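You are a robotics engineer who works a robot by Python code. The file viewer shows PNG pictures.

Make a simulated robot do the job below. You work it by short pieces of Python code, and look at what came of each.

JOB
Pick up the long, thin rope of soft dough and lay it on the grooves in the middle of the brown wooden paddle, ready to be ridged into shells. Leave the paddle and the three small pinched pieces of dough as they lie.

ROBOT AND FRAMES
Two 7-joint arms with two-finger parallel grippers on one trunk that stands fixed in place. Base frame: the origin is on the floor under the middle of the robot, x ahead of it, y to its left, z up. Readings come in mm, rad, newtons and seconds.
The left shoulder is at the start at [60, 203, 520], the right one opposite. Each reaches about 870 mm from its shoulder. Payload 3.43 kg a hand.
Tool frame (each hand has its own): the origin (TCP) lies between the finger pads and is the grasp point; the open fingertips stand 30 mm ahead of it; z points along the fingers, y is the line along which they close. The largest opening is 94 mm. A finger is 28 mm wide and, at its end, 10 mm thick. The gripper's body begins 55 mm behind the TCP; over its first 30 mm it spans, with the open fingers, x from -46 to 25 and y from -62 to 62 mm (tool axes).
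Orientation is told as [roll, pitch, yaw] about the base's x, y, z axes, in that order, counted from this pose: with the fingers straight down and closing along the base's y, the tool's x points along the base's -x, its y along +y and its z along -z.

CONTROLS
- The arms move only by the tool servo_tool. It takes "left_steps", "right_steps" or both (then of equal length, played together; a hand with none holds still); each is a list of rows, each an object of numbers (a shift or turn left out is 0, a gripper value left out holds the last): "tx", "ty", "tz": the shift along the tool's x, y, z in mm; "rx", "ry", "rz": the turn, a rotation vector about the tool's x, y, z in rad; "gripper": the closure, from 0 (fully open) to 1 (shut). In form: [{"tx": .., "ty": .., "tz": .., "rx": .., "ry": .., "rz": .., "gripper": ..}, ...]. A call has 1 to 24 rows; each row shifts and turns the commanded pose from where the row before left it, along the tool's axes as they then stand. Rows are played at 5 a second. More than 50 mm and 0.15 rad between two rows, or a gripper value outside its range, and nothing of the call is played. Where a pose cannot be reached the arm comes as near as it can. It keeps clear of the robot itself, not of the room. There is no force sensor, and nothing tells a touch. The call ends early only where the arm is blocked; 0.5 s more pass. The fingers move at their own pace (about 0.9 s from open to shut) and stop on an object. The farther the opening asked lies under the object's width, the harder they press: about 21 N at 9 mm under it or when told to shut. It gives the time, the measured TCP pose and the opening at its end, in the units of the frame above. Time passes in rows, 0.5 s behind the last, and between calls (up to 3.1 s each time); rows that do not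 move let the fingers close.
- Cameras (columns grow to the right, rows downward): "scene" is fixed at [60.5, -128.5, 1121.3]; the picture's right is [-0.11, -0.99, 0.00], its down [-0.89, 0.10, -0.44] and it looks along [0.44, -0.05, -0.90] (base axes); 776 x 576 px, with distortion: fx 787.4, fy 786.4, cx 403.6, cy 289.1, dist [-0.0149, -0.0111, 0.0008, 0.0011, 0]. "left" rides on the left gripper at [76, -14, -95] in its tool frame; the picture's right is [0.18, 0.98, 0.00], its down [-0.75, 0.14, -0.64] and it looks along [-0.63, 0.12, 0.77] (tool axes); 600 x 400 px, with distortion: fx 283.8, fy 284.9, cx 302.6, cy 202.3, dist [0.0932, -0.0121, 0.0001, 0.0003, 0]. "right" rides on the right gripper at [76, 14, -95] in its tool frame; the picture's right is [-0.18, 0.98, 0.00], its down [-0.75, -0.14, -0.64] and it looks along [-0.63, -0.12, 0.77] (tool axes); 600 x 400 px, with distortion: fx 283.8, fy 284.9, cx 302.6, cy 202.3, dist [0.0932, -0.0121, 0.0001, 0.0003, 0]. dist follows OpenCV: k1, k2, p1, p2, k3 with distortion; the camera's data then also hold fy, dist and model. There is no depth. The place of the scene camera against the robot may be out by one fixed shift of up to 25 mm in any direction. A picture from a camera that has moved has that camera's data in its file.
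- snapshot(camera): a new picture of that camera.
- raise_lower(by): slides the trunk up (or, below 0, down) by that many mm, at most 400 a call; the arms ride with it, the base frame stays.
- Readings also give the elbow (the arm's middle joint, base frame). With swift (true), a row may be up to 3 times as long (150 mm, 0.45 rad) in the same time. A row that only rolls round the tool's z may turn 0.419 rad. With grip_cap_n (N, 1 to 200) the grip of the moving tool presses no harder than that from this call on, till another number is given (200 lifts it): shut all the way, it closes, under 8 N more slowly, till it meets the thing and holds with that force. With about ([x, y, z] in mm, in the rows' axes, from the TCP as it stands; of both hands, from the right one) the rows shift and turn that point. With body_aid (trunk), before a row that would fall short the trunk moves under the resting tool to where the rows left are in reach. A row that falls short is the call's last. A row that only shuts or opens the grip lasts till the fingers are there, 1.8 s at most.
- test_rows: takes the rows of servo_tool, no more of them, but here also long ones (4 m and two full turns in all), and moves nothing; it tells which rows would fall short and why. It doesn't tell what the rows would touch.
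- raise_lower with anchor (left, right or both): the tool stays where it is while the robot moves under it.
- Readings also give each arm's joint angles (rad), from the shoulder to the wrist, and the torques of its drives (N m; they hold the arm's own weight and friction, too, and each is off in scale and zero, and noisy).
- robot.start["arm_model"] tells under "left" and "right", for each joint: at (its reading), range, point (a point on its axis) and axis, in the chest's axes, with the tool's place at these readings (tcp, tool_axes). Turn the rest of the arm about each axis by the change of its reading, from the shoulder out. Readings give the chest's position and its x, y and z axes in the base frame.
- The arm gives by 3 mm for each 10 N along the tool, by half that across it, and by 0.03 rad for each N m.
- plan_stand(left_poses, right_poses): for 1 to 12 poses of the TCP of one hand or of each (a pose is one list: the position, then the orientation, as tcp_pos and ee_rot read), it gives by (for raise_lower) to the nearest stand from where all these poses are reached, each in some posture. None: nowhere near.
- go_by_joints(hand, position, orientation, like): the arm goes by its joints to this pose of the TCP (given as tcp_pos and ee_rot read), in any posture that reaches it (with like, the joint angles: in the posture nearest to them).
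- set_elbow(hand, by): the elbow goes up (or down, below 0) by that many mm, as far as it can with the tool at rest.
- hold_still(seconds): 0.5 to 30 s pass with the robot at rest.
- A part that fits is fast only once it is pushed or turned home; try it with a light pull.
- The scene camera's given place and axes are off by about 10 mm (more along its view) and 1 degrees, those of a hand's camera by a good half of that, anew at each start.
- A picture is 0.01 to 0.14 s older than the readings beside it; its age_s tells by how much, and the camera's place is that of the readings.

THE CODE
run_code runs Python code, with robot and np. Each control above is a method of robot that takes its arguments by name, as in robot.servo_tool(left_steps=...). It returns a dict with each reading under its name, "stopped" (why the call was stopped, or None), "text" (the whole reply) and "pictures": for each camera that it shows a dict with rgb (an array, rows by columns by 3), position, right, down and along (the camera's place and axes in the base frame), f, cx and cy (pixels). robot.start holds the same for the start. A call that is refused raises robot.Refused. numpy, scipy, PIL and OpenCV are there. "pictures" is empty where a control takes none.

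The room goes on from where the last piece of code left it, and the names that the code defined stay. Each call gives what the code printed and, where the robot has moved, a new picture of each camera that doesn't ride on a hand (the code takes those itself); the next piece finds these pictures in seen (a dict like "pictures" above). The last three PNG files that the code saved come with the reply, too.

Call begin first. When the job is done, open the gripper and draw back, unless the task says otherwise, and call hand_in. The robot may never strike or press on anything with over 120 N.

Request:
begin()

```text
The code runs in /workdir/runs/start0.
t: 0.0
left_tcp_pos: [445.7, 60.5, 281.3]
left_ee_rot: [-0.002, 0.0, 0.0]
left_opening: 94.0
left_joint angles: [-0.653, 0.869, -0.417, 2.019, -0.033, 0.424, 0.384]
left_joint torques: [-5.16, -13.6, 0.16, -3.79, -0.11, -0.13, 0.07]
left_elbow: [293.2, 115.8, 761.2]
right_tcp_pos: [456.0, -415.0, 273.2]
right_ee_rot: [-0.002, -0.003, 0.0]
right_opening: 94.0
right_joint angles: [0.305, 0.627, -0.246, 1.868, -0.335, 0.518, -0.215]
right_joint torques: [-5.13, -13.18, 1.84, -5.12, -0.14, 0.12, 0.17]
right_elbow: [277.3, -363.4, 734.0]
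trunk travel left (down, up): [-75.0, 175.0]
chest position: [-0.3, 1.5, 521.1]
chest axes: [[1.0, 0.0002, 0.001], [-0.0002, 1.0, -0.0019], [-0.001, 0.0019, 1.0]]
at 0 s; pictures: scene
```

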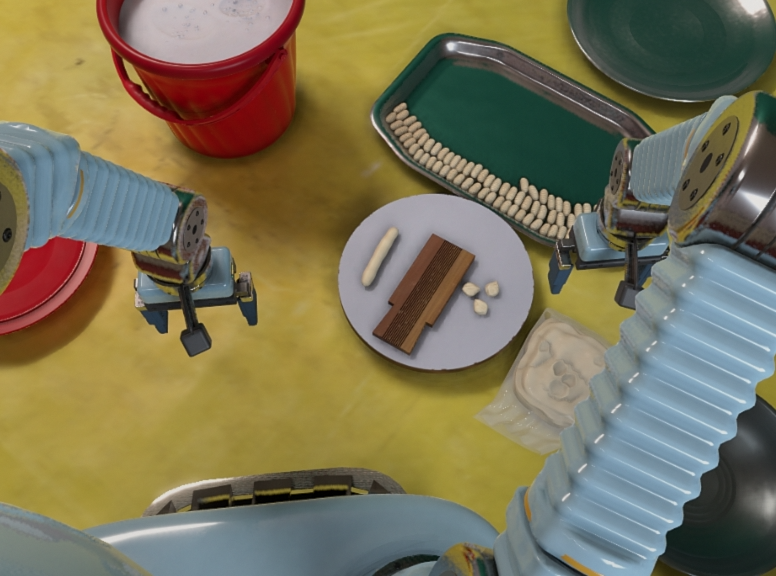

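```python
from PIL import Image
import cv2
print(robot.start.keys())
p=robot.start['pictures']['scene']
print({k:v for k,v in p.items() if k!='rgb'})
im=Image.fromarray(p['rgb']).crop((320,170,560,390)).resize((1080,990),Image.BICUBIC); im.save('a.png')
for c in ['left','right']:
    r=robot.snapshot(camera=c)
    q=r['pictures'][c]
    print({k:v for k,v in q.items() if k!='rgb'})
    Image.fromarray(q['rgb']).resize((1200,800),Image.BICUBIC).save(c+'.png')
print(robot.start['arm_model'])
```

```text
dict_keys(['stopped', 'text', 't', 'left_tcp_pos', 'left_ee_rot', 'left_opening', 'left_joint angles', 'left_joint torques', 'left_elbow', 'right_tcp_pos', 'right_ee_rot', 'right_opening', 'right_joint angles', 'right_joint torques', 'right_elbow', 'trunk travel left (down, up)', 'chest position', 'chest axes', 'pictures', 'arm_model'])
{'position': array([  60.5, -128.5, 1121.3]), 'right': array([-0.113 , -0.9936,  0.    ]), 'down': array([-0.8933,  0.1015, -0.4379]), 'along': array([ 0.4351, -0.0495, -0.899 ]), 'f': 787.4, 'cx': 403.6, 'cy': 289.1, 'fy': 786.4, 'dist': array([-0.0149, -0.0111,  0.0008,  0.0011,  0.    ]), 'model': 'radial', 'age_s': 0.115}
{'position': array([369.5,  46.8, 378. ]), 'right': array([-1.875e-01,  9.823e-01, -5.000e-04]), 'down': array([0.7525, 0.144 , 0.6427]), 'along': array([ 0.6314,  0.1201, -0.7661]), 'f': 283.8, 'cx': 302.6, 'cy': 202.3, 'fy': 284.9, 'dist': array([ 0.0932, -0.0121,  0.0001,  0.0003,  0.    ]), 'model': 'radial', 'age_s': 0.035}
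{'position': array([ 380.1, -399.8,  370.1]), 'right': array([ 0.1842,  0.9829, -0.0019]), 'down': array([ 0.7531, -0.1399,  0.6429]), 'along': array([ 0.6316, -0.1198, -0.7659]), 'f': 283.8, 'cx': 302.6, 'cy': 202.3, 'fy': 284.9, 'dist': array([ 0.0932, -0.0121,  0.0001,  0.0003,  0.    ]), 'model': 'radial', 'age_s': 0.04}
{'left': {'at': [-0.65275, 0.86882, -0.41766, 2.01952, -0.03246, 0.42377, 0.3845], 'range': [[-2.25147, 2.25147], [-1.46608, 2.05949], [-2.56563, 2.56563], [0.03491, 2.56563], [-2.86234, 2.86234], [-2.00713, 2.00713], [-3.00197, 3.00197]], 'point': [[60.4, 146.6, -152.9], [60.5, 201.8, -0.8], [123.1, 179.6, 77.9], [295.1, 117.8, 238.1], [364.9, 91.1, 160.5], [446.9, 58.4, -36.0], [446.8, 58.6, -106.0]], 'axis': [[0.001, 0.3411, 0.94], [0.6071, 0.7468, -0.2716], [-0.6074, 0.2158, -0.7645], [0.3471, 0.9378, -0.0111], [-0.3803, 0.1516, 0.9124], [0.3748, 0.9271, 0.0022], [0.001, -0.0028, 1.0]], 'slides': [False, False, False, False, False, False, False], 'tcp': [446.7, 59.0, -241.0], 'tool_axes': [[-1.0, -0.0003, 0.001], [-0.0003, 1.0, 0.0028], [-0.001, 0.0028, -1.0]]}, 'right': {'at': [0.30578, 0.62622, -0.24539, 1.86715, -0.33475, 0.51784, -0.2145], 'range': [[-2.25147, 2.25147], [-1.46608, 2.05949], [-2.56563, 2.56563], [0.03491, 2.56563], [-2.86234, 2.86234], [-2.00713, 2.00713], [-3.00197, 3.00197]], 'point': [[60.4, -148.0, -153.5], [60.5, -203.8, -1.6], [118.2, -249.6, 70.4], [277.3, -365.4, 213.0], [353.0, -394.0, 141.8], [456.9, -416.2, -45.5], [456.9, -416.0, -115.5]], 'axis': [[-0.001, 0.3447, -0.9387], [0.3014, 0.8952, 0.3284], [0.5596, -0.4449, 0.6992], [0.48, 0.8618, 0.1642], [0.4827, -0.1031, -0.8697], [0.2127, 0.9771, 0.0022], [-0.0011, 0.0025, -1.0]], 'slides': [False, False, False, False, False, False, False], 'tcp': [456.7, -415.7, -250.5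], 'tool_axes': [[-1.0, -0.0002, 0.0011], [-0.0002, 1.0, 0.0025], [-0.0011, 0.0025, -1.0]]}}
at 0 s; pictures: a.png, left.png, right.png
```

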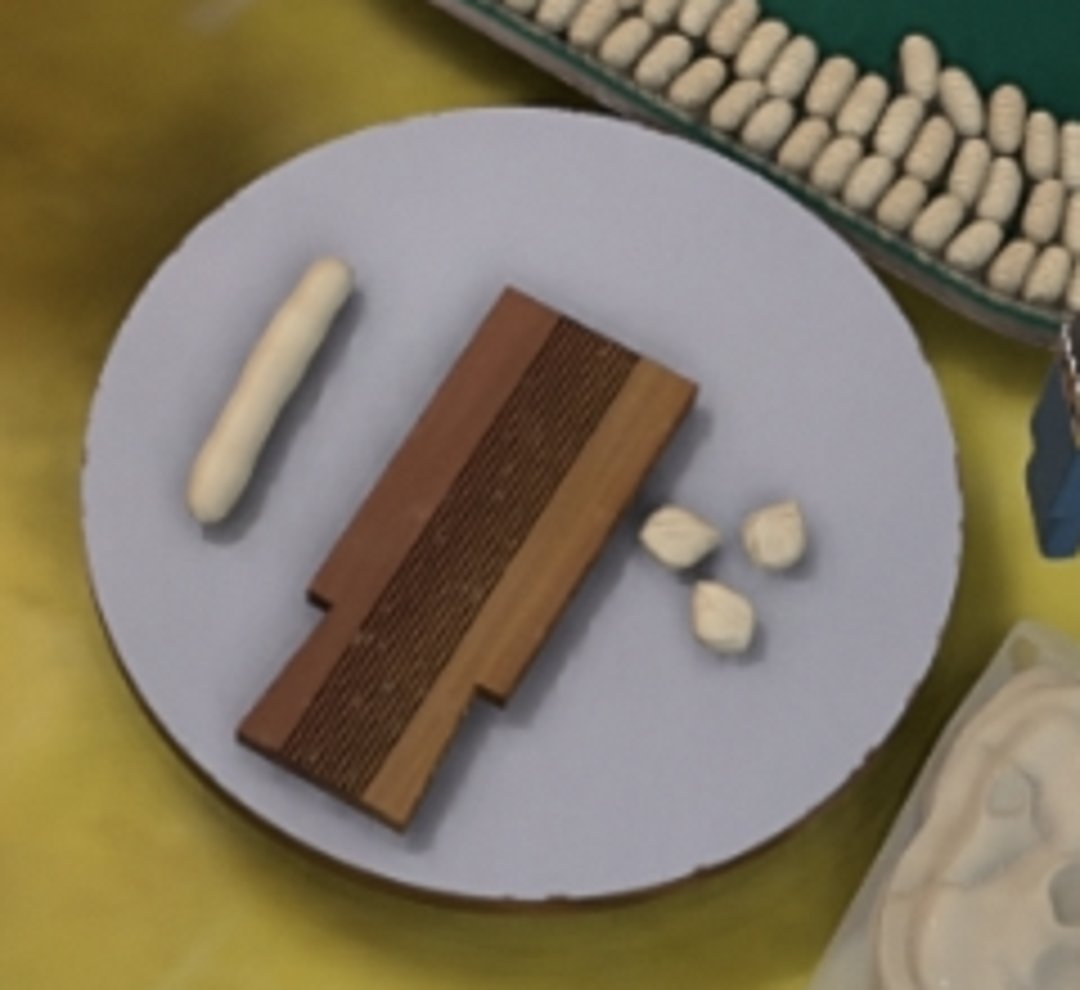

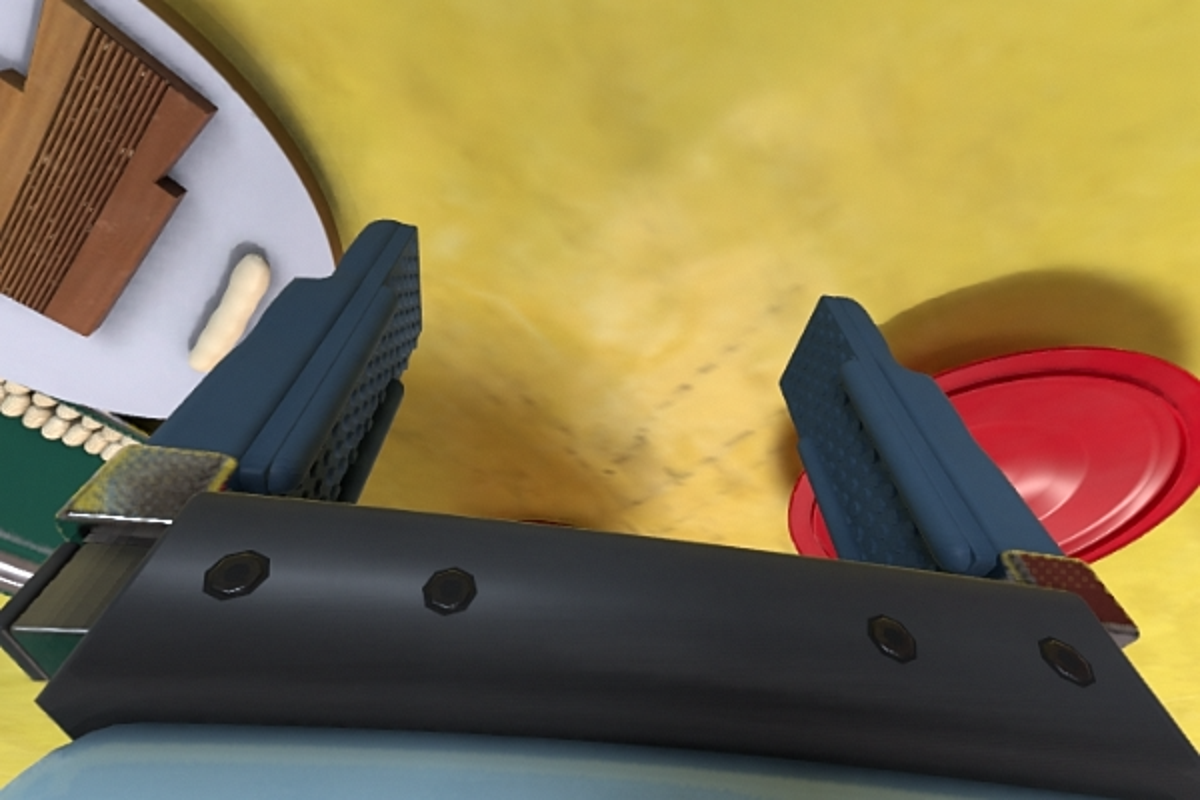

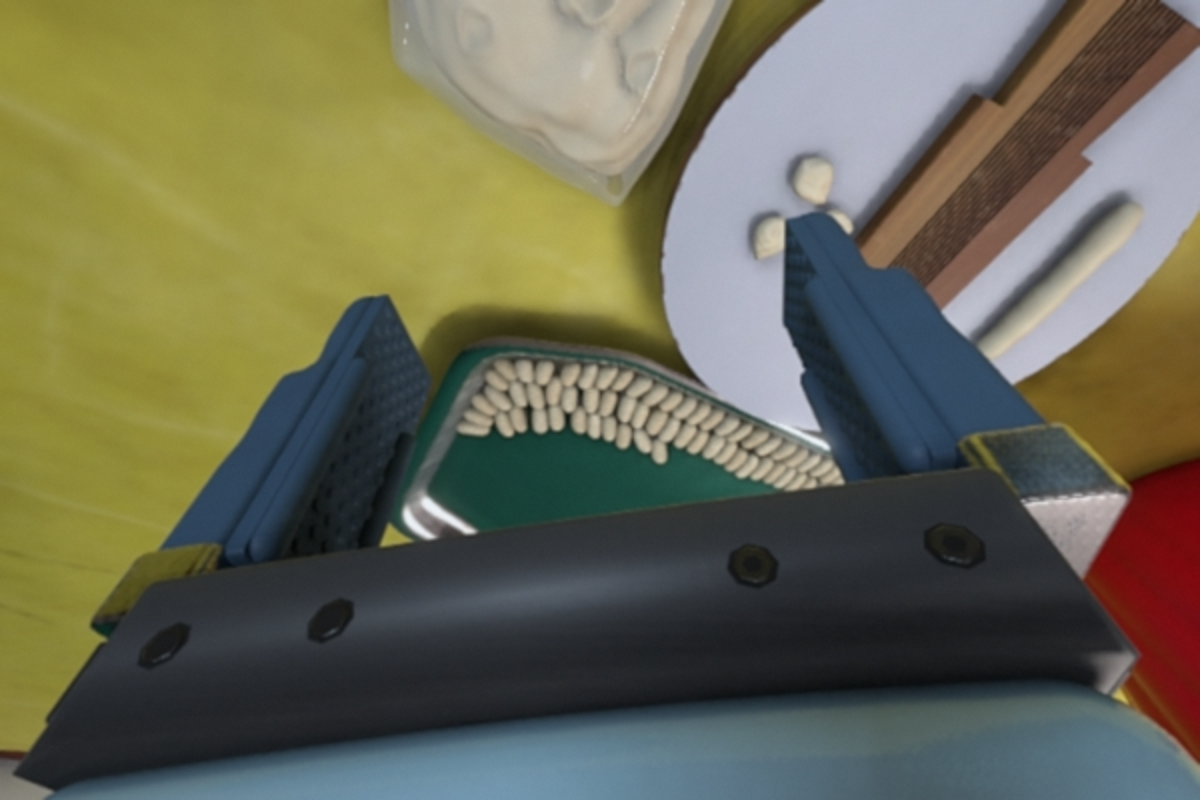

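```python
from scipy.spatial.transform import Rotation as Rot
def ray(p,uv):
    K=np.array([[p['f'],0,p['cx']],[0,p.get('fy',p['f']),p['cy']],[0,0,1]])
    n=cv2.undistortPoints(np.array([[uv]],float),K,np.array(p['dist'],float))[0,0]
    d=n[0]*np.array(p['right'])+n[1]*np.array(p['down'])+np.array(p['along'])
    return np.array(p['position'],float),d/np.linalg.norm(d)
def onz(p,uv,z):
    o,d=ray(p,uv); return o+d*(z-o[2])/d[2]
def tri(obs):
    A=np.zeros((3,3));b=np.zeros(3);rs=[]
    for p,uv in obs:
        o,d=ray(p,uv);M=np.eye(3)-np.outer(d,d);A+=M;b+=M@o;rs.append((o,M))
    x=np.linalg.solve(A,b)
    return x.round(1),[round(float(np.linalg.norm(M@(x-o))),1) for o,M in rs]
def proj(p,X):
    X=np.atleast_2d(X)-np.array(p['position'])
    c=np.stack([X@p['right'],X@p['down'],X@p['along']],1)
    K=np.array([[p['f'],0,p['cx']],[0,p.get('fy',p['f']),p['cy']],[0,0,1]])
    return cv2.projectPoints(c,np.zeros(3),np.zeros(3),K,np.array(p['dist'],float))[0][:,0]
S0=robot.start['pictures']['scene']
L0=robot.snapshot(camera='left')['pictures']['left'];R0=robot.snapshot(camera='right')['pictures']['right']
s=lambda u,v:(320+(u+.5)/4.5-.5,170+(v+.5)/4.5-.5)
h=lambda u,v:((u+.5)/2-.5,(v+.5)/2-.5)
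print('nearleft',tri([(S0,s(238,735)),(L0,h(216,109))]))
print('notchleft',tri([(S0,s(309,594)),(L0,h(186,192)),(R0,h(1091,162))]),tri([(L0,h(186,192)),(R0,h(1091,162))]))
print('farleft',tri([(S0,s(510,287)),(L0,h(88,336))]))
print('notchright',tri([(S0,s(500,697)),(R0,h(975,95))]))
print('rope near',tri([(S0,s(212,497)),(L0,h(252,272)),(R0,h(1126,216))]),tri([(L0,h(252,272)),(R0,h(1126,216))]))
print('rope far',tri([(S0,s(330,280)),(L0,h(205,355))]))
print('piece',tri([(S0,s(722,617)),(R0,h(813,180))]))
```

```text
nearleft (array([ 496.4, -132.3,   56.7]), [12.5, 12.5])
notchleft (array([ 545.1, -163.9,   41.7]), [17.8, 7.2, 10.7]) (array([ 536.9, -165. ,   38.4]), [1.8, 1.8])
farleft (array([ 661.7, -247.2,   45.7]), [10.2, 10.2])
notchright (array([ 505.5, -224.1,   35.1]), [16.1, 16.1])
rope near (array([ 584. , -135.8,   43.9]), [17.7, 4.1, 14.3]) (array([ 575. , -137.5,   42. ]), [5.5, 5.5])
rope far (array([ 676.1, -187. ,   34. ]), [12.5, 12.5])
piece (array([ 531.4, -301.5,   29.2]), [13.5, 13.5])
at 0 s; pictures: none, as the robot has not moved
```

```python
RZ0=np.diag([-1.,1,-1])
def Rof(rpy): return Rot.from_euler('xyz',rpy).as_matrix()@RZ0
state={k:v for k,v in robot.start.items()}
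def upd(r):
    for k,v in r.items():
        if k.startswith('left_') or k.startswith('right_'): state[k]=v
    return r
def rows_to(hand,pos,rpy,step=30,rstep=0.1,n=None,grip=None):
    p0=np.array(state[hand+'_tcp_pos'],float);Ra=Rof(state[hand+'_ee_rot']);Rb=Rof(rpy)
    rv=Rot.from_matrix(Ra.T@Rb).as_rotvec();d=np.array(pos,float)-p0
    if n is None:n=int(max(1,np.ceil(np.linalg.norm(d)/step),np.ceil(np.linalg.norm(rv)/rstep)))
    rows=[];Rc=Ra
    for i in range(n):
        t=Rc.T@d/n;w=rv/n
        row=dict(tx=t[0],ty=t[1],tz=t[2],rx=w[0],ry=w[1],rz=w[2])
        row={k:float(v) for k,v in row.items()}
        if grip is not None:row['gripper']=grip
        rows.append(row);Rc=Rc@Rot.from_rotvec(w).as_matrix()
    return rows
def move(hand,pos,rpy,step=30,rstep=0.1,n=None,grip=None,**kw):
    r=upd(robot.servo_tool(**{hand+'_steps':rows_to(hand,pos,rpy,step,rstep,n,grip)},**kw))
    print(hand,r[hand+'_tcp_pos'],r[hand+'_ee_rot'],r[hand+'_opening'],r['stopped'])
    return r
def snap(c,name=None,sc=2):
    q=robot.snapshot(camera=c)['pictures'][c]
    if name:
        im=Image.fromarray(q['rgb']);im.resize((im.width*sc,im.height*sc),Image.BICUBIC).save(name+'.png')
    return q
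print(robot.plan_stand(left_poses=[[620,-160,60,0,0,-0.52],[590,-215,70,0,0,-0.58]]))
print(robot.plan_stand(right_poses=[[620,-160,60,0,0,-0.52],[590,-215,70,0,0,-0.58]]))
print(robot.test_rows(left_steps=rows_to('left',[540,-130,230],[0,0,-0.52]))['text'])
print(robot.test_rows(left_steps=rows_to('left',[620,-160,60],[0,0,-0.52]))['text'])
```

```text
{'stopped': None, 'text': 'by: None', 'by': None, 'pictures': {}}
{'stopped': None, 'text': 'by: 0.0', 'by': 0.0, 'pictures': {}}
every row is in reach
left hand would fall short: row 11, 12 (row 11: the arm is stretched; short by 27.0 mm and 0.035 rad; no clear posture reaches the last pose from here; with body_aid the robot looks for a place from which the rows are in reach)
at 0 s; pictures: scene
```

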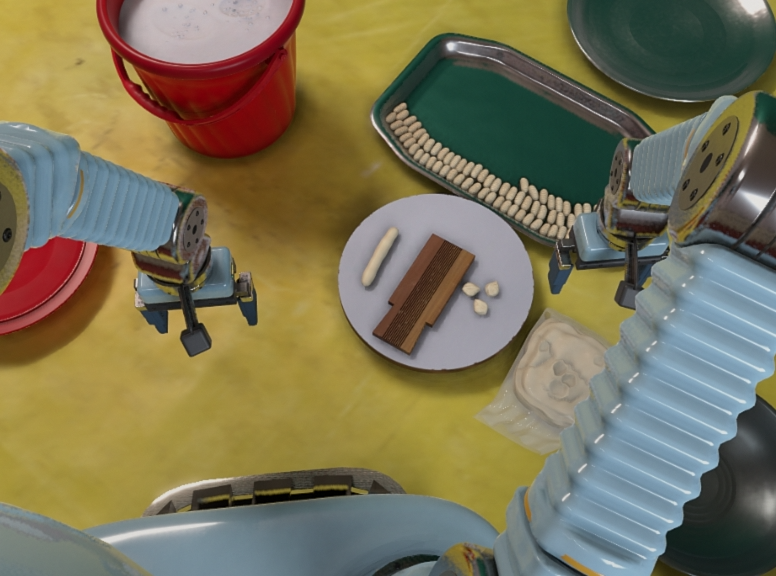

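```python
move('right',[560,-230,230],[0,0,-0.52])
R1=snap('right','r1')
move('right',[600,-160,170],[0,0,-0.52])
R2=snap('right','r2')
```

```text
right [560.6, -229.3, 227.9] [-0.002, 0.003, -0.517] 94.0 None
right [599.9, -160.8, 170.7] [-0.003, 0.002, -0.518] 94.0 None
at 4 s; pictures: scene, r1.png, r2.png
```

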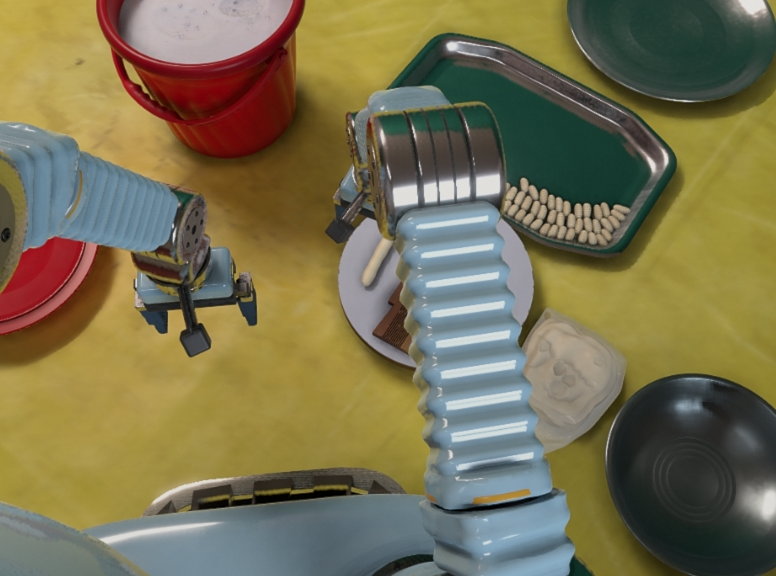

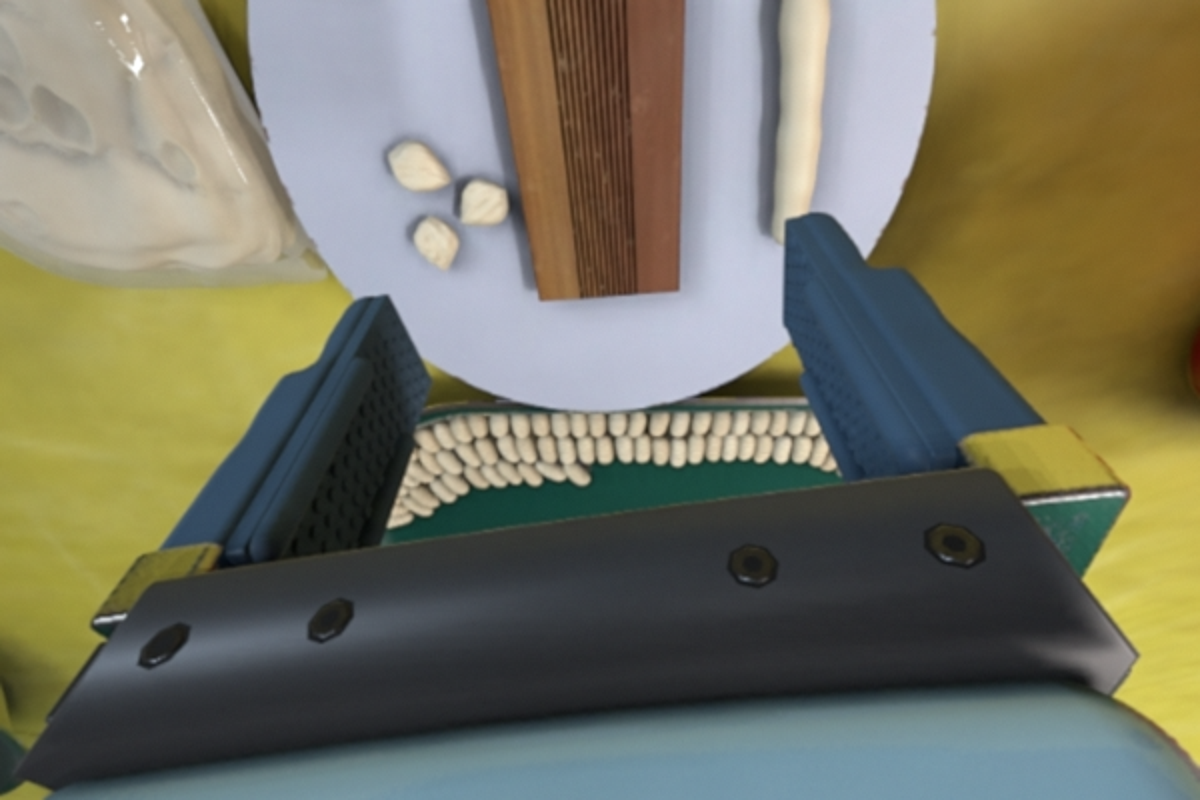

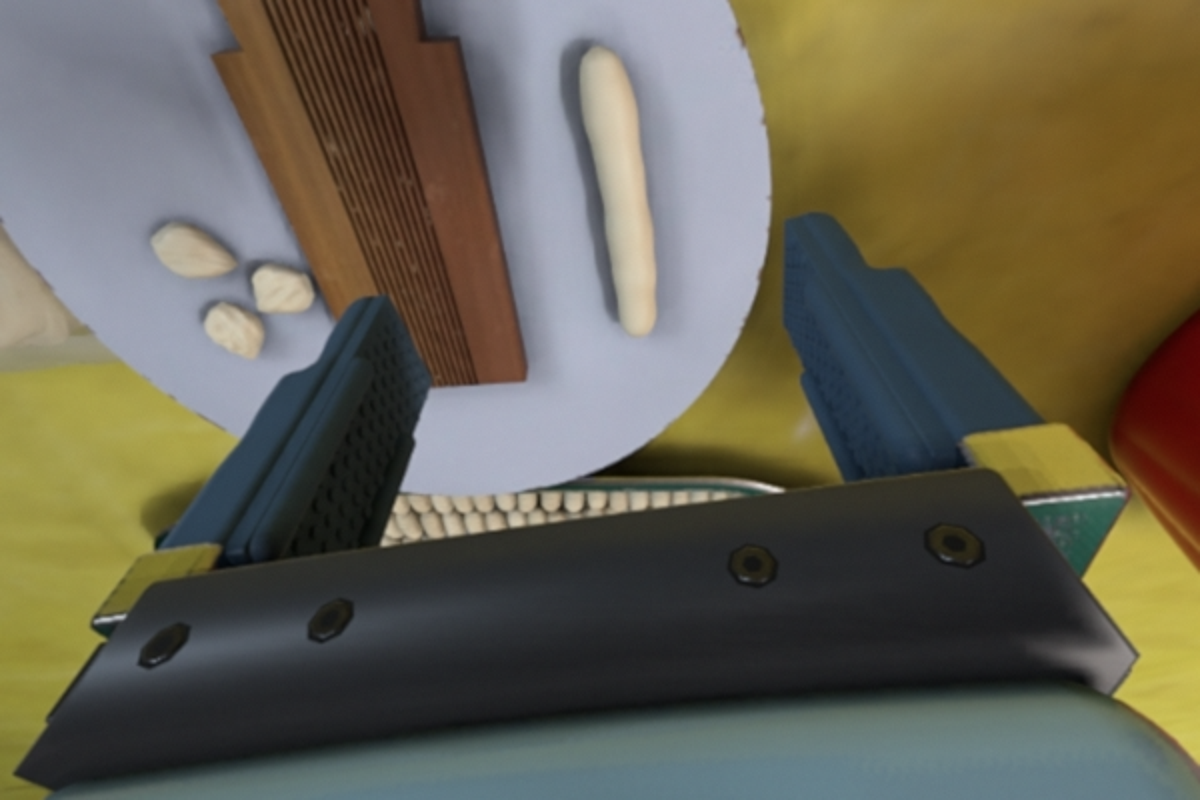

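```python
move('right',[510,-150,170],[0,0,-0.52])
R3=snap('right','r3')
move('right',[500,-260,170],[0,0,0.3])
R4=snap('right','r4')
move('right',[575,-130,170],[0,0,-1.3])
R5=snap('right','r5')
```

```text
right [510.0, -149.4, 170.7] [-0.002, -0.002, -0.526] 94.0 None
right [500.4, -260.1, 169.7] [0.0, -0.01, 0.307] 94.0 None
right [576.2, -130.4, 170.0] [-0.004, 0.0, -1.309] 94.0 None
at 12 s; pictures: scene, r3.png, r4.png, r5.png
```

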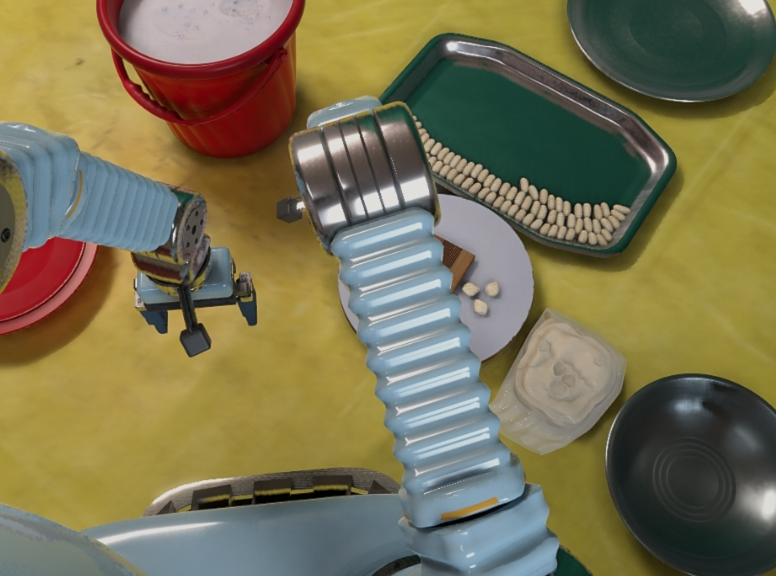

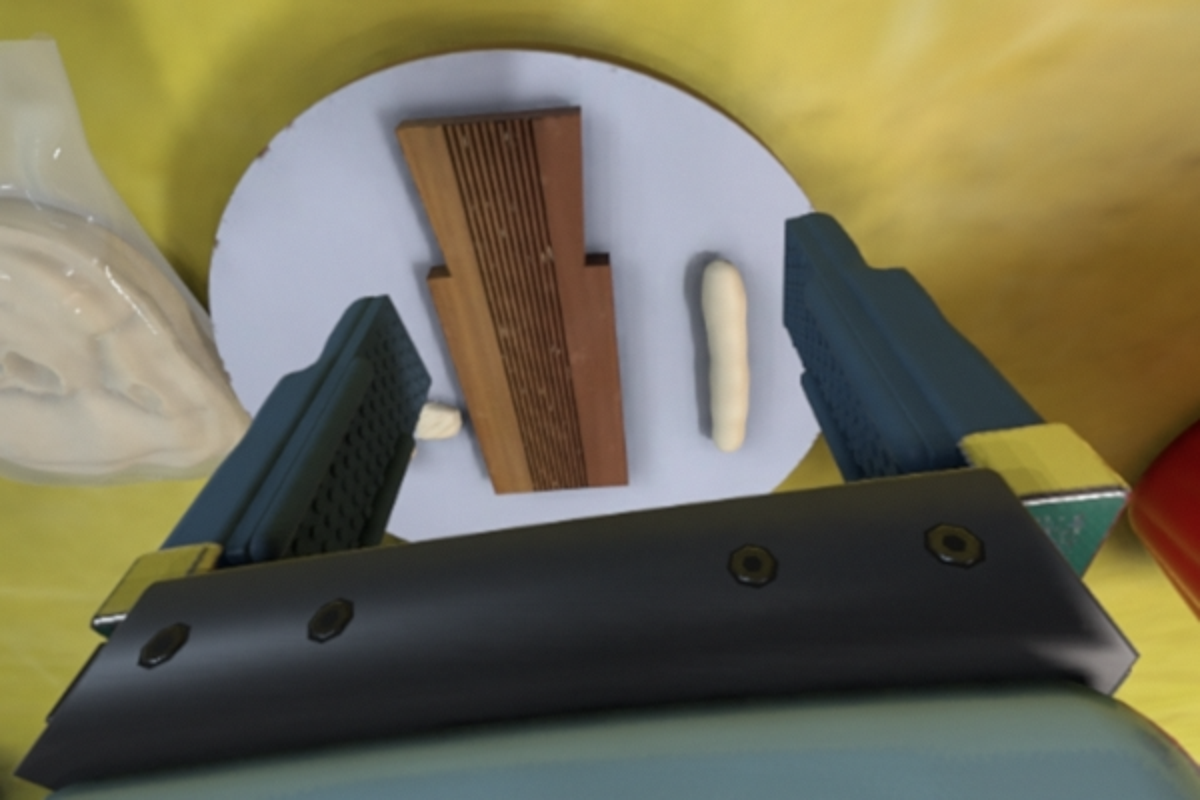

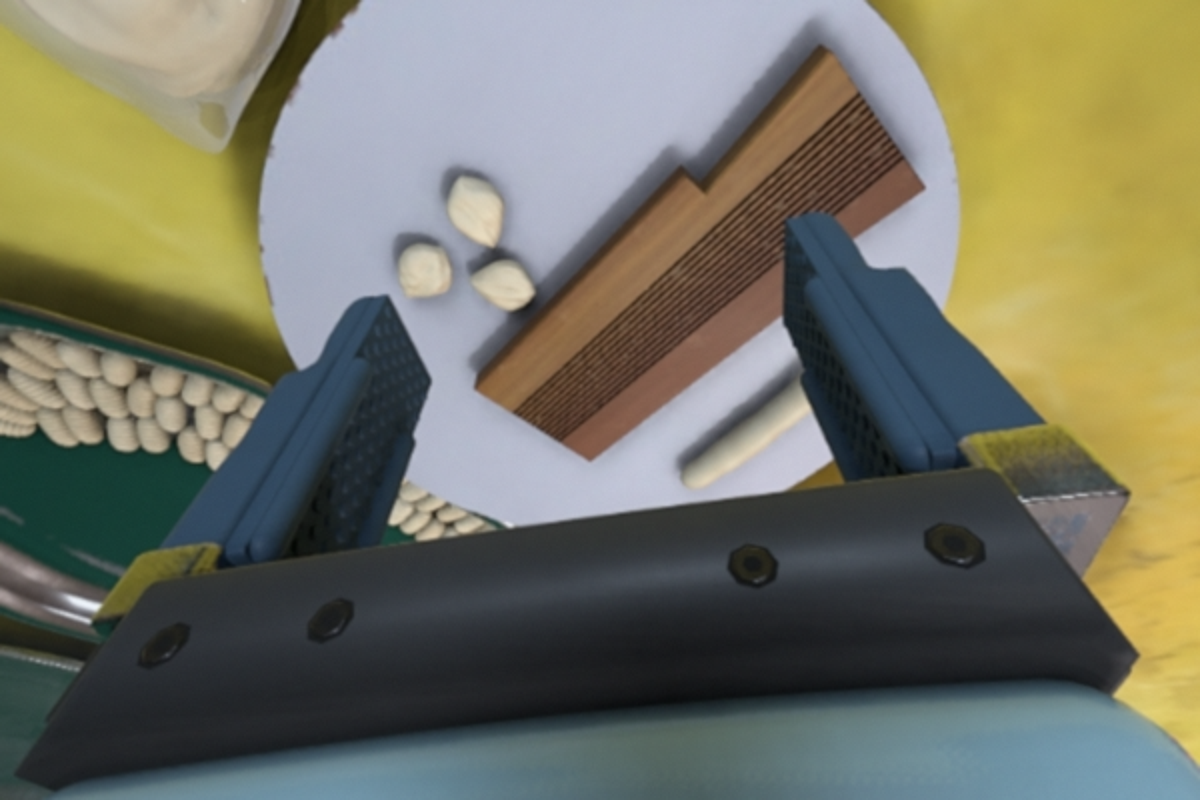

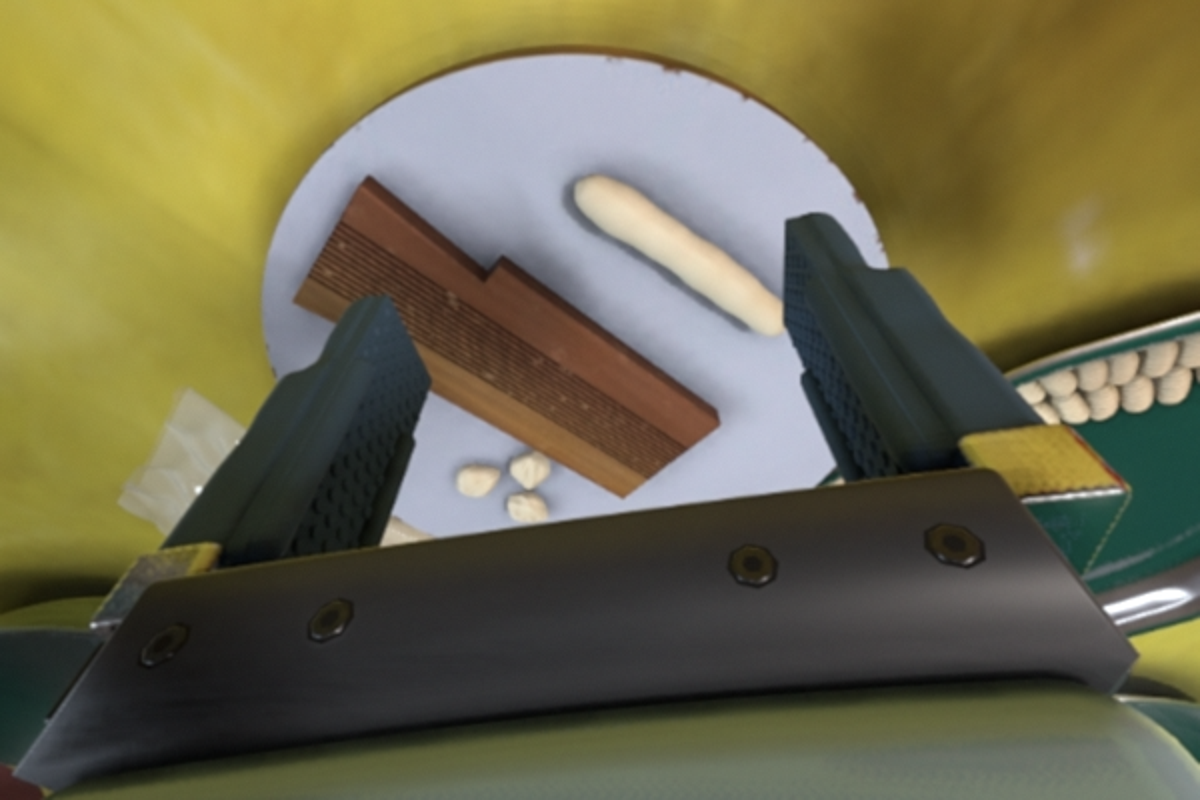

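```python
from scipy.optimize import least_squares
V={'R0':R0,'R1':R1,'R2':R2,'R3':R3,'R4':R4,'R5':R5}
obs={'FL':{'R1':(680,290),'R2':(527,379),'R3':(628,485),'R4':(590,461),'R5':(719,424)},
'FR':{'R1':(540,301),'R3':(496,494),'R4':(475,387),'R5':(624,498)},
'NL':{'R3':(580,113),'R4':(925,187),'R5':(366,182)},
'NR':{'R3':(396,131),'R4':(829,51),'R5':(293,301)},
'KL':{'R2':(458,41),'R3':(610,265),'R5':(501,262),'R0':(1091,162)},
'KR':{'R2':(212,56),'R3':(427,279),'R4':(684,169)},
'GFL':{'R1':(637,293),'R2':(478,383),'R3':(588,487),'R4':(560,441),'R5':(688,449)},
'GFR':{'R1':(580,298),'R3':(533,491),'R4':(513,412),'R5':(649,479)},
'GNL':{'R3':(532,118),'R4':(904,157),'R5':(341,219)},
'GNR':{'R3':(442,126),'R4':(860,92),'R5':(308,274)},
}
for k,o in obs.items(): print(k,tri([(V[v],h(*uv)) for v,uv in o.items()]))
def corr(p,c):
    q=dict(p);M=np.stack([p['right'],p['down'],p['along']],1)
    q['position']=np.array(p['position'])+M@c[:3]
    M2=M@Rot.from_rotvec(c[3:6]).as_matrix()
    q['right'],q['down'],q['along']=M2.T
    return q
def BA(obs,V):
    names=list(obs)
    X0=np.array([tri([(V[v],h(*uv)) for v,uv in obs[k].items()])[0] for k in names])
    def f(x):
        c=x[:6];X=x[6:].reshape(-1,3);res=list(c[:3]/4)+list(c[3:]/0.008)
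        for k,P in zip(names,X):
            for v,uv in obs[k].items():
                res+=list((proj(corr(V[v],c),P)[0]-h(*uv))/0.7)
        return np.array(res)
    sol=least_squares(f,np.r_[np.zeros(6),X0.ravel()],x_scale=np.r_[1,1,1,.003,.003,.003,np.ones(X0.size)])
    cov=np.linalg.inv(sol.jac.T@sol.jac)
    print('c',sol.x[:6].round(4),'sd',np.sqrt(np.diag(cov))[:9].round(4),'rms',np.sqrt(np.mean(sol.fun[6:]**2))*.7)
    P={k:x for k,x in zip(names,sol.x[6:].reshape(-1,3))}
    for k in P:print(k,P[k].round(1))
    return sol.x[:6],P
cR,P=BA(obs,V)
# zoomed tiles
tiles=[]
for k in ['FL','FR','NL','NR','KL','KR']:
    row=[]
    for v in ['R1','R2','R3','R4','R5']:
        uv=proj(corr(V[v],cR),P[k])[0]
        M=np.array([[8,0,100-8*uv[0]],[0,8,100-8*uv[1]]])
        t=cv2.warpAffine(V[v]['rgb'],M,(200,200),flags=cv2.INTER_CUBIC)
        cv2.circle(t,(100,100),2,(0,255,0),-1);row.append(t)
    tiles.append(np.hstack(row))
Image.fromarray(np.vstack(tiles)).save('t.png')
```

```text
FL (array([ 644.8, -248.5,   44.6]), [2.4, 0.2, 1.1, 3.4, 1.9])
FR (array([ 600.3, -310.2,   45. ]), [2.3, 1.4, 2.7, 2.2])
NL (array([ 486.9, -139.7,   42.4]), [1.8, 2.5, 2.1])
NR (array([ 448.5, -192.3,   46. ]), [1.3, 3.1, 2.8])
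KL (array([ 534.7, -168. ,   41.4]), [0.3, 2.2, 1.8, 1.2])
KR (array([ 489.5, -231.4,   46.7]), [0.7, 0.7, 1.2])
GFL (array([ 630.6, -266.5,   45.9]), [2.3, 1.0, 0.8, 2.9, 2.1])
GFR (array([ 612.6, -291.7,   46.1]), [2.1, 1.7, 3.2, 2.2])
GNL (array([ 476.4, -153.5,   45.7]), [1.3, 3.0, 2.3])
GNR (array([ 458.1, -178.3,   46.9]), [1.8, 3.1, 2.5])
c [ 4.0104e+00 -2.8370e-01 -3.0280e-01 -1.6000e-02 -8.0000e-04  2.4000e-03] sd [1.0021e+00 2.7234e+00 3.1679e+00 4.8000e-03 3.4000e-03 2.3000e-03
 5.9890e-01 5.4160e-01 4.1948e+00] rms 0.7277594505202083
FL [ 647.2 -245.9   51.2]
FR [ 602.8 -306.9   51.9]
NL [ 490.8 -138.8   47.5]
NR [ 452.9 -190.6   51. ]
KL [ 539.4 -166.7   46.6]
KR [ 493.7 -228.6   49.2]
GFL [ 633.3 -263.9   52.4]
GFR [ 615.1 -288.6   53. ]
GNL [ 480.5 -152.3   50.4]
GNR [ 462.4 -176.8   51.8]
at 12 s; pictures: t.png
```

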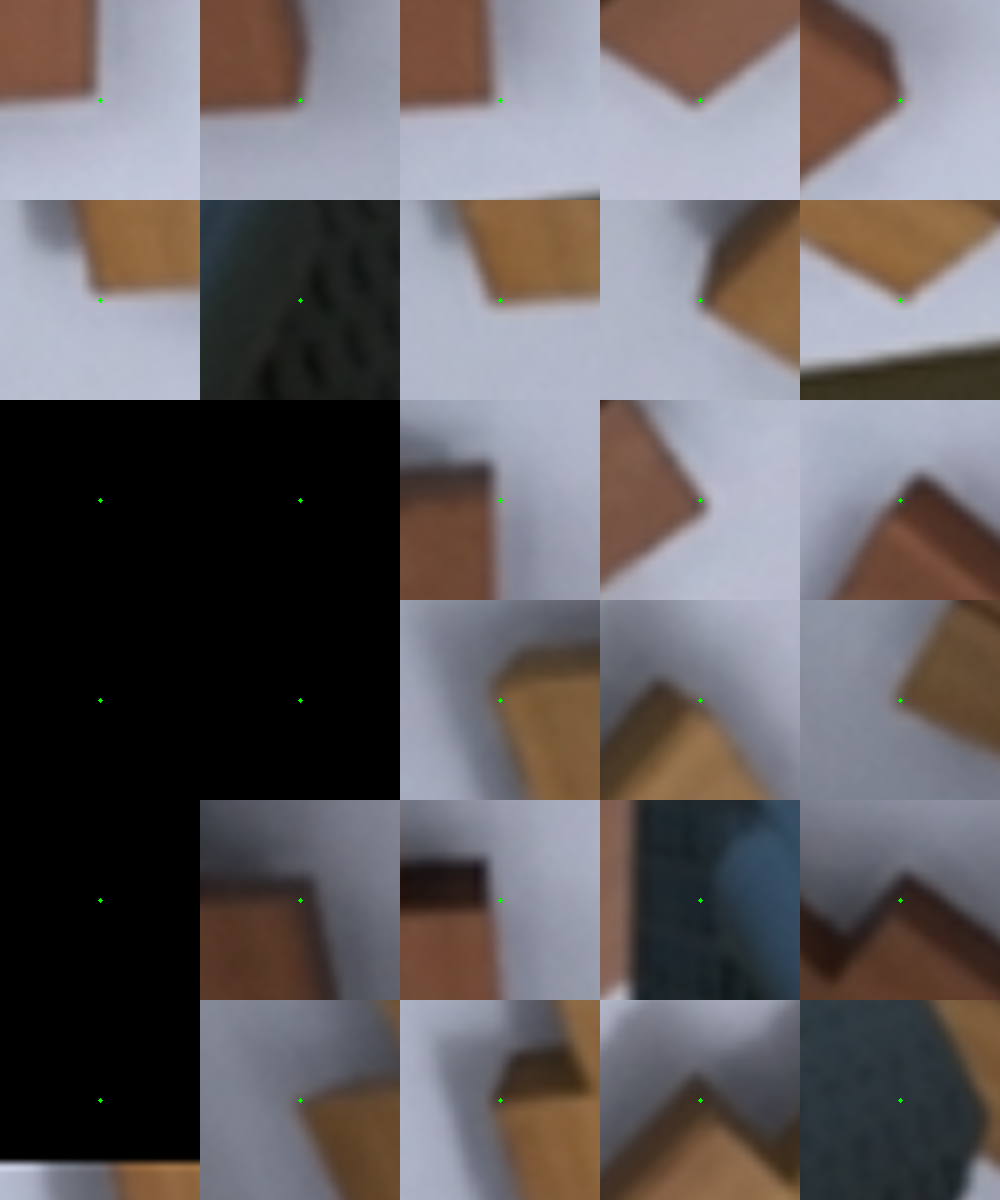

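```python
ref={'FL':{'R1':(97,97),'R2':(103,110),'R3':(95,104),'R4':(97,107),'R5':(108,100)},
'FR':{'R1':(95,94),'R3':(94,107),'R4':(100,106),'R5':(104,103)},
'NL':{'R3':(94,100),'R4':(109,110),'R5':(93,107)},
'NR':{'R3':(90,88),'R4':(95,106),'R5':(94,100)},
'KL':{'R2':(100,97),'R3':(92,108),'R5':(97,101)},
'KR':{'R2':(98,102),'R3':(95,101),'R4':(97,108)}}
for k,o in ref.items():
    for v,t in o.items():
        uv=proj(corr(V[v],cR),P[k])[0]+(np.array(t)-100)/8
        obs[k][v]=tuple((uv+.5)*2-.5)
cR,P=BA(obs,V)
move('right',[560,-200,170],[0,0.5,-0.55])
V['R6']=snap('right','r6')
move('right',[560,-160,140],[-0.45,0.2,-0.55])
V['R7']=snap('right','r7')
move('right',[540,-240,140],[0.45,0.2,-0.55])
V['R8']=snap('right','r8')
```

```text
c [ 3.9137e+00 -1.5040e-01 -3.7240e-01 -1.8700e-02  9.0000e-04  2.8000e-03] sd [9.9500e-01 2.7208e+00 3.1663e+00 4.8000e-03 3.4000e-03 2.3000e-03
 6.0010e-01 5.4130e-01 4.1942e+00] rms 0.5833608970653719
FL [ 648.1 -246.1   52.7]
FR [ 602.8 -306.3   54.3]
NL [ 491.1 -138.9   50.4]
NR [ 453.3 -190.7   52. ]
KL [ 539.7 -166.9   48.1]
KR [ 494.6 -228.6   50.4]
GFL [ 633.6 -263.6   53.7]
GFR [ 615.4 -288.3   54.4]
GNL [ 481.  -152.3   51.5]
GNR [ 463.  -176.8   52.8]
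right [559.2, -200.3, 169.7] [0.004, 0.506, -0.549] 94.0 None
right [559.3, -160.1, 139.5] [-0.451, 0.198, -0.547] 94.0 None
right [542.3, -239.6, 139.3] [0.45, 0.198, -0.553] 94.0 None
at 18 s; pictures: scene, r6.png, r7.png, r8.png
```

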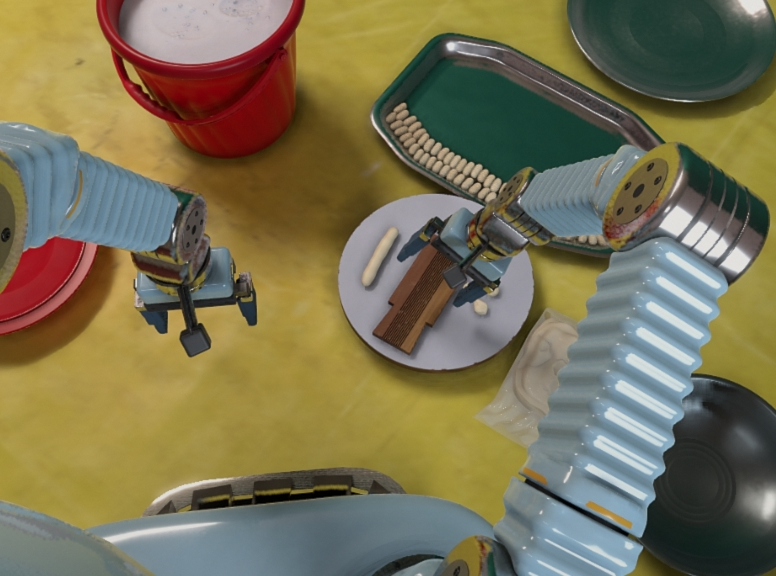

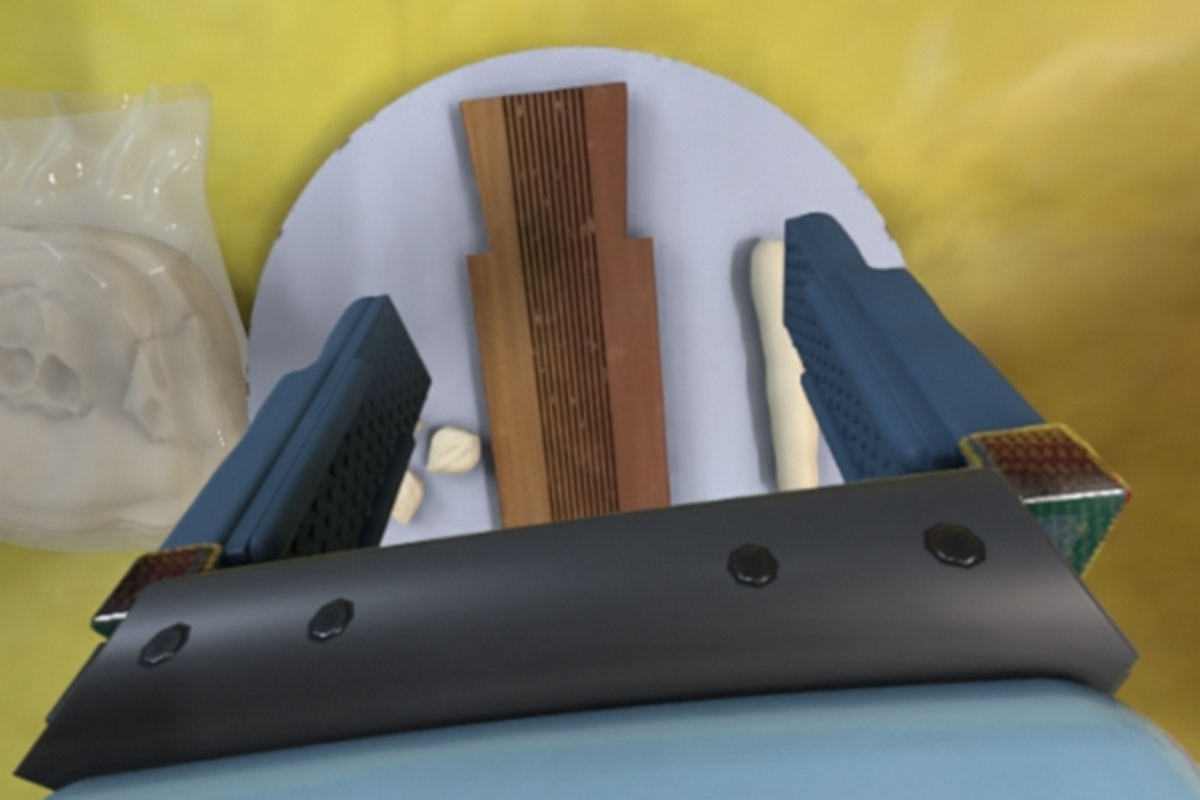

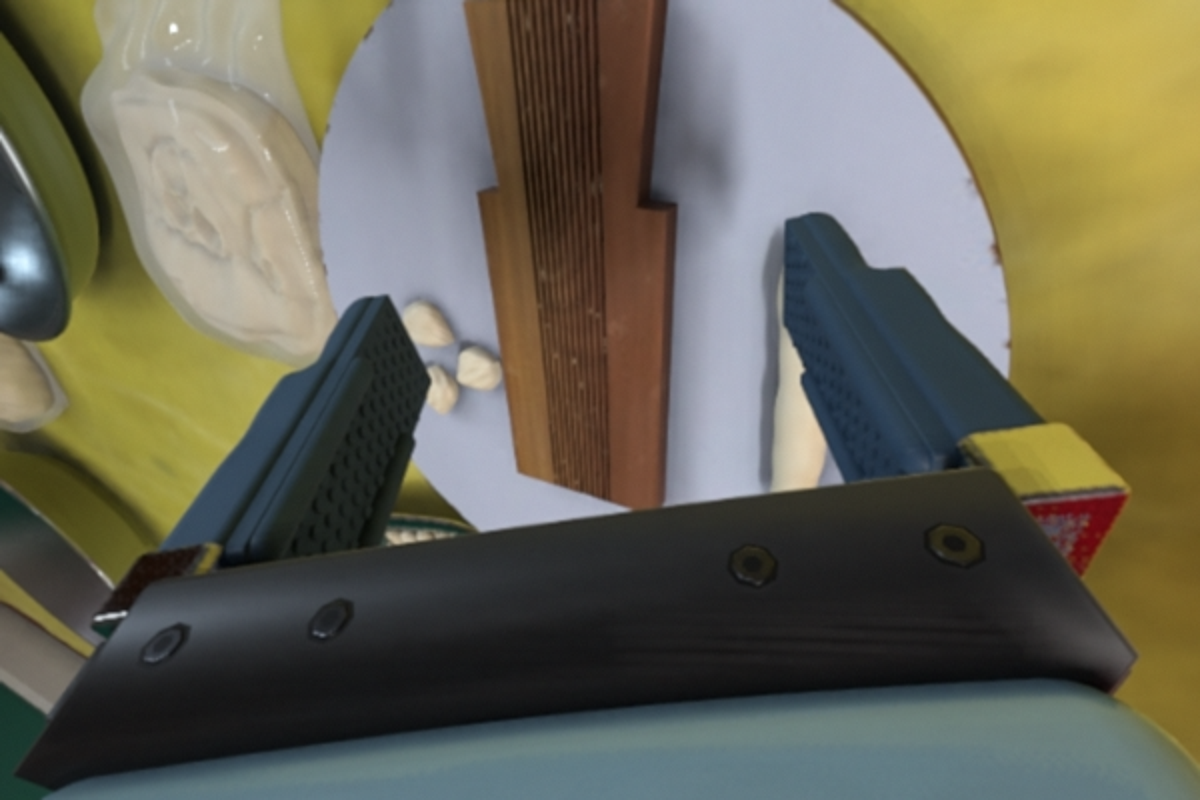

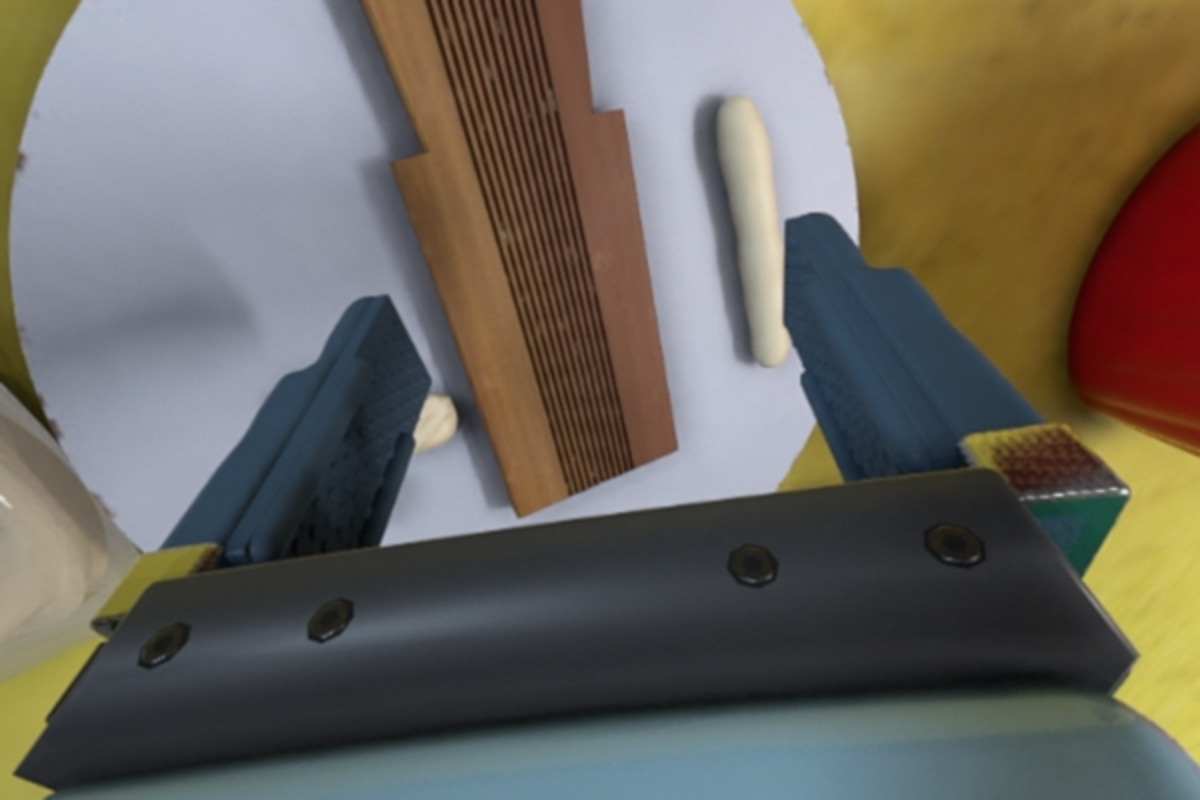

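```python
add={'NL':{'R6':(627,82)},'NR':{'R6':(460,102)},'GNL':{'R6':(582,87)},'GNR':{'R6':(502,96)},
'KL':{'R6':(653,238),'R7':(670,208),'R8':(624,110)},'KR':{'R6':(467,256),'R7':(477,194),'R8':(391,162)},
'FL':{'R8':(678,449)},'FR':{'R7':(518,471),'R8':(520,518)},'GFL':{'R7':(610,500),'R8':(634,467)},'GFR':{'R7':(555,483),'R8':(569,496)}}
for k,o in add.items(): obs[k].update(o)
obs['KL'].pop('R0')
cR,P=BA(obs,V)
move('right',[590,-150,130],[0,0,-0.52])
F=[]
for g in [0,0.3,0.6,1.0]:
    r=upd(robot.servo_tool(right_steps=[{'gripper':g}]))
    q=snap('right');F.append((r['right_opening'],q,r['right_tcp_pos'],r['right_ee_rot']));print(r['right_opening'])
Image.fromarray(np.vstack([np.hstack([cv2.resize(F[i][1]['rgb'][60:300,150:450],None,fx=3,fy=3,interpolation=cv2.INTER_CUBIC) for i in ii]) for ii in [(0,1),(2,3)]])).save('f.png')
```

```text
c [ 3.1839e+00  5.9613e+00 -2.5542e+00 -2.1000e-03  3.4000e-03  3.6000e-03] sd [0.8197 0.8198 0.7413 0.0032 0.0029 0.0023 0.5634 0.4332 0.8394] rms 0.6199951880083765
FL [ 648.  -246.1   54.2]
FR [ 602.9 -306.3   55.2]
NL [ 490.8 -138.8   54.6]
NR [ 453.1 -190.6   55.7]
KL [ 539.5 -166.4   52.1]
KR [ 494.3 -228.5   54.3]
GFL [ 633.4 -263.5   55.2]
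GFR [ 615.5 -288.3   55.3]
GNL [ 480.8 -152.3   55.6]
GNR [ 462.8 -176.8   56.6]
right [587.6, -151.3, 131.1] [-0.002, 0.006, -0.516] 94.0 None
94.0
65.9
37.8
0.3
at 23 s; pictures: scene, f.png
```

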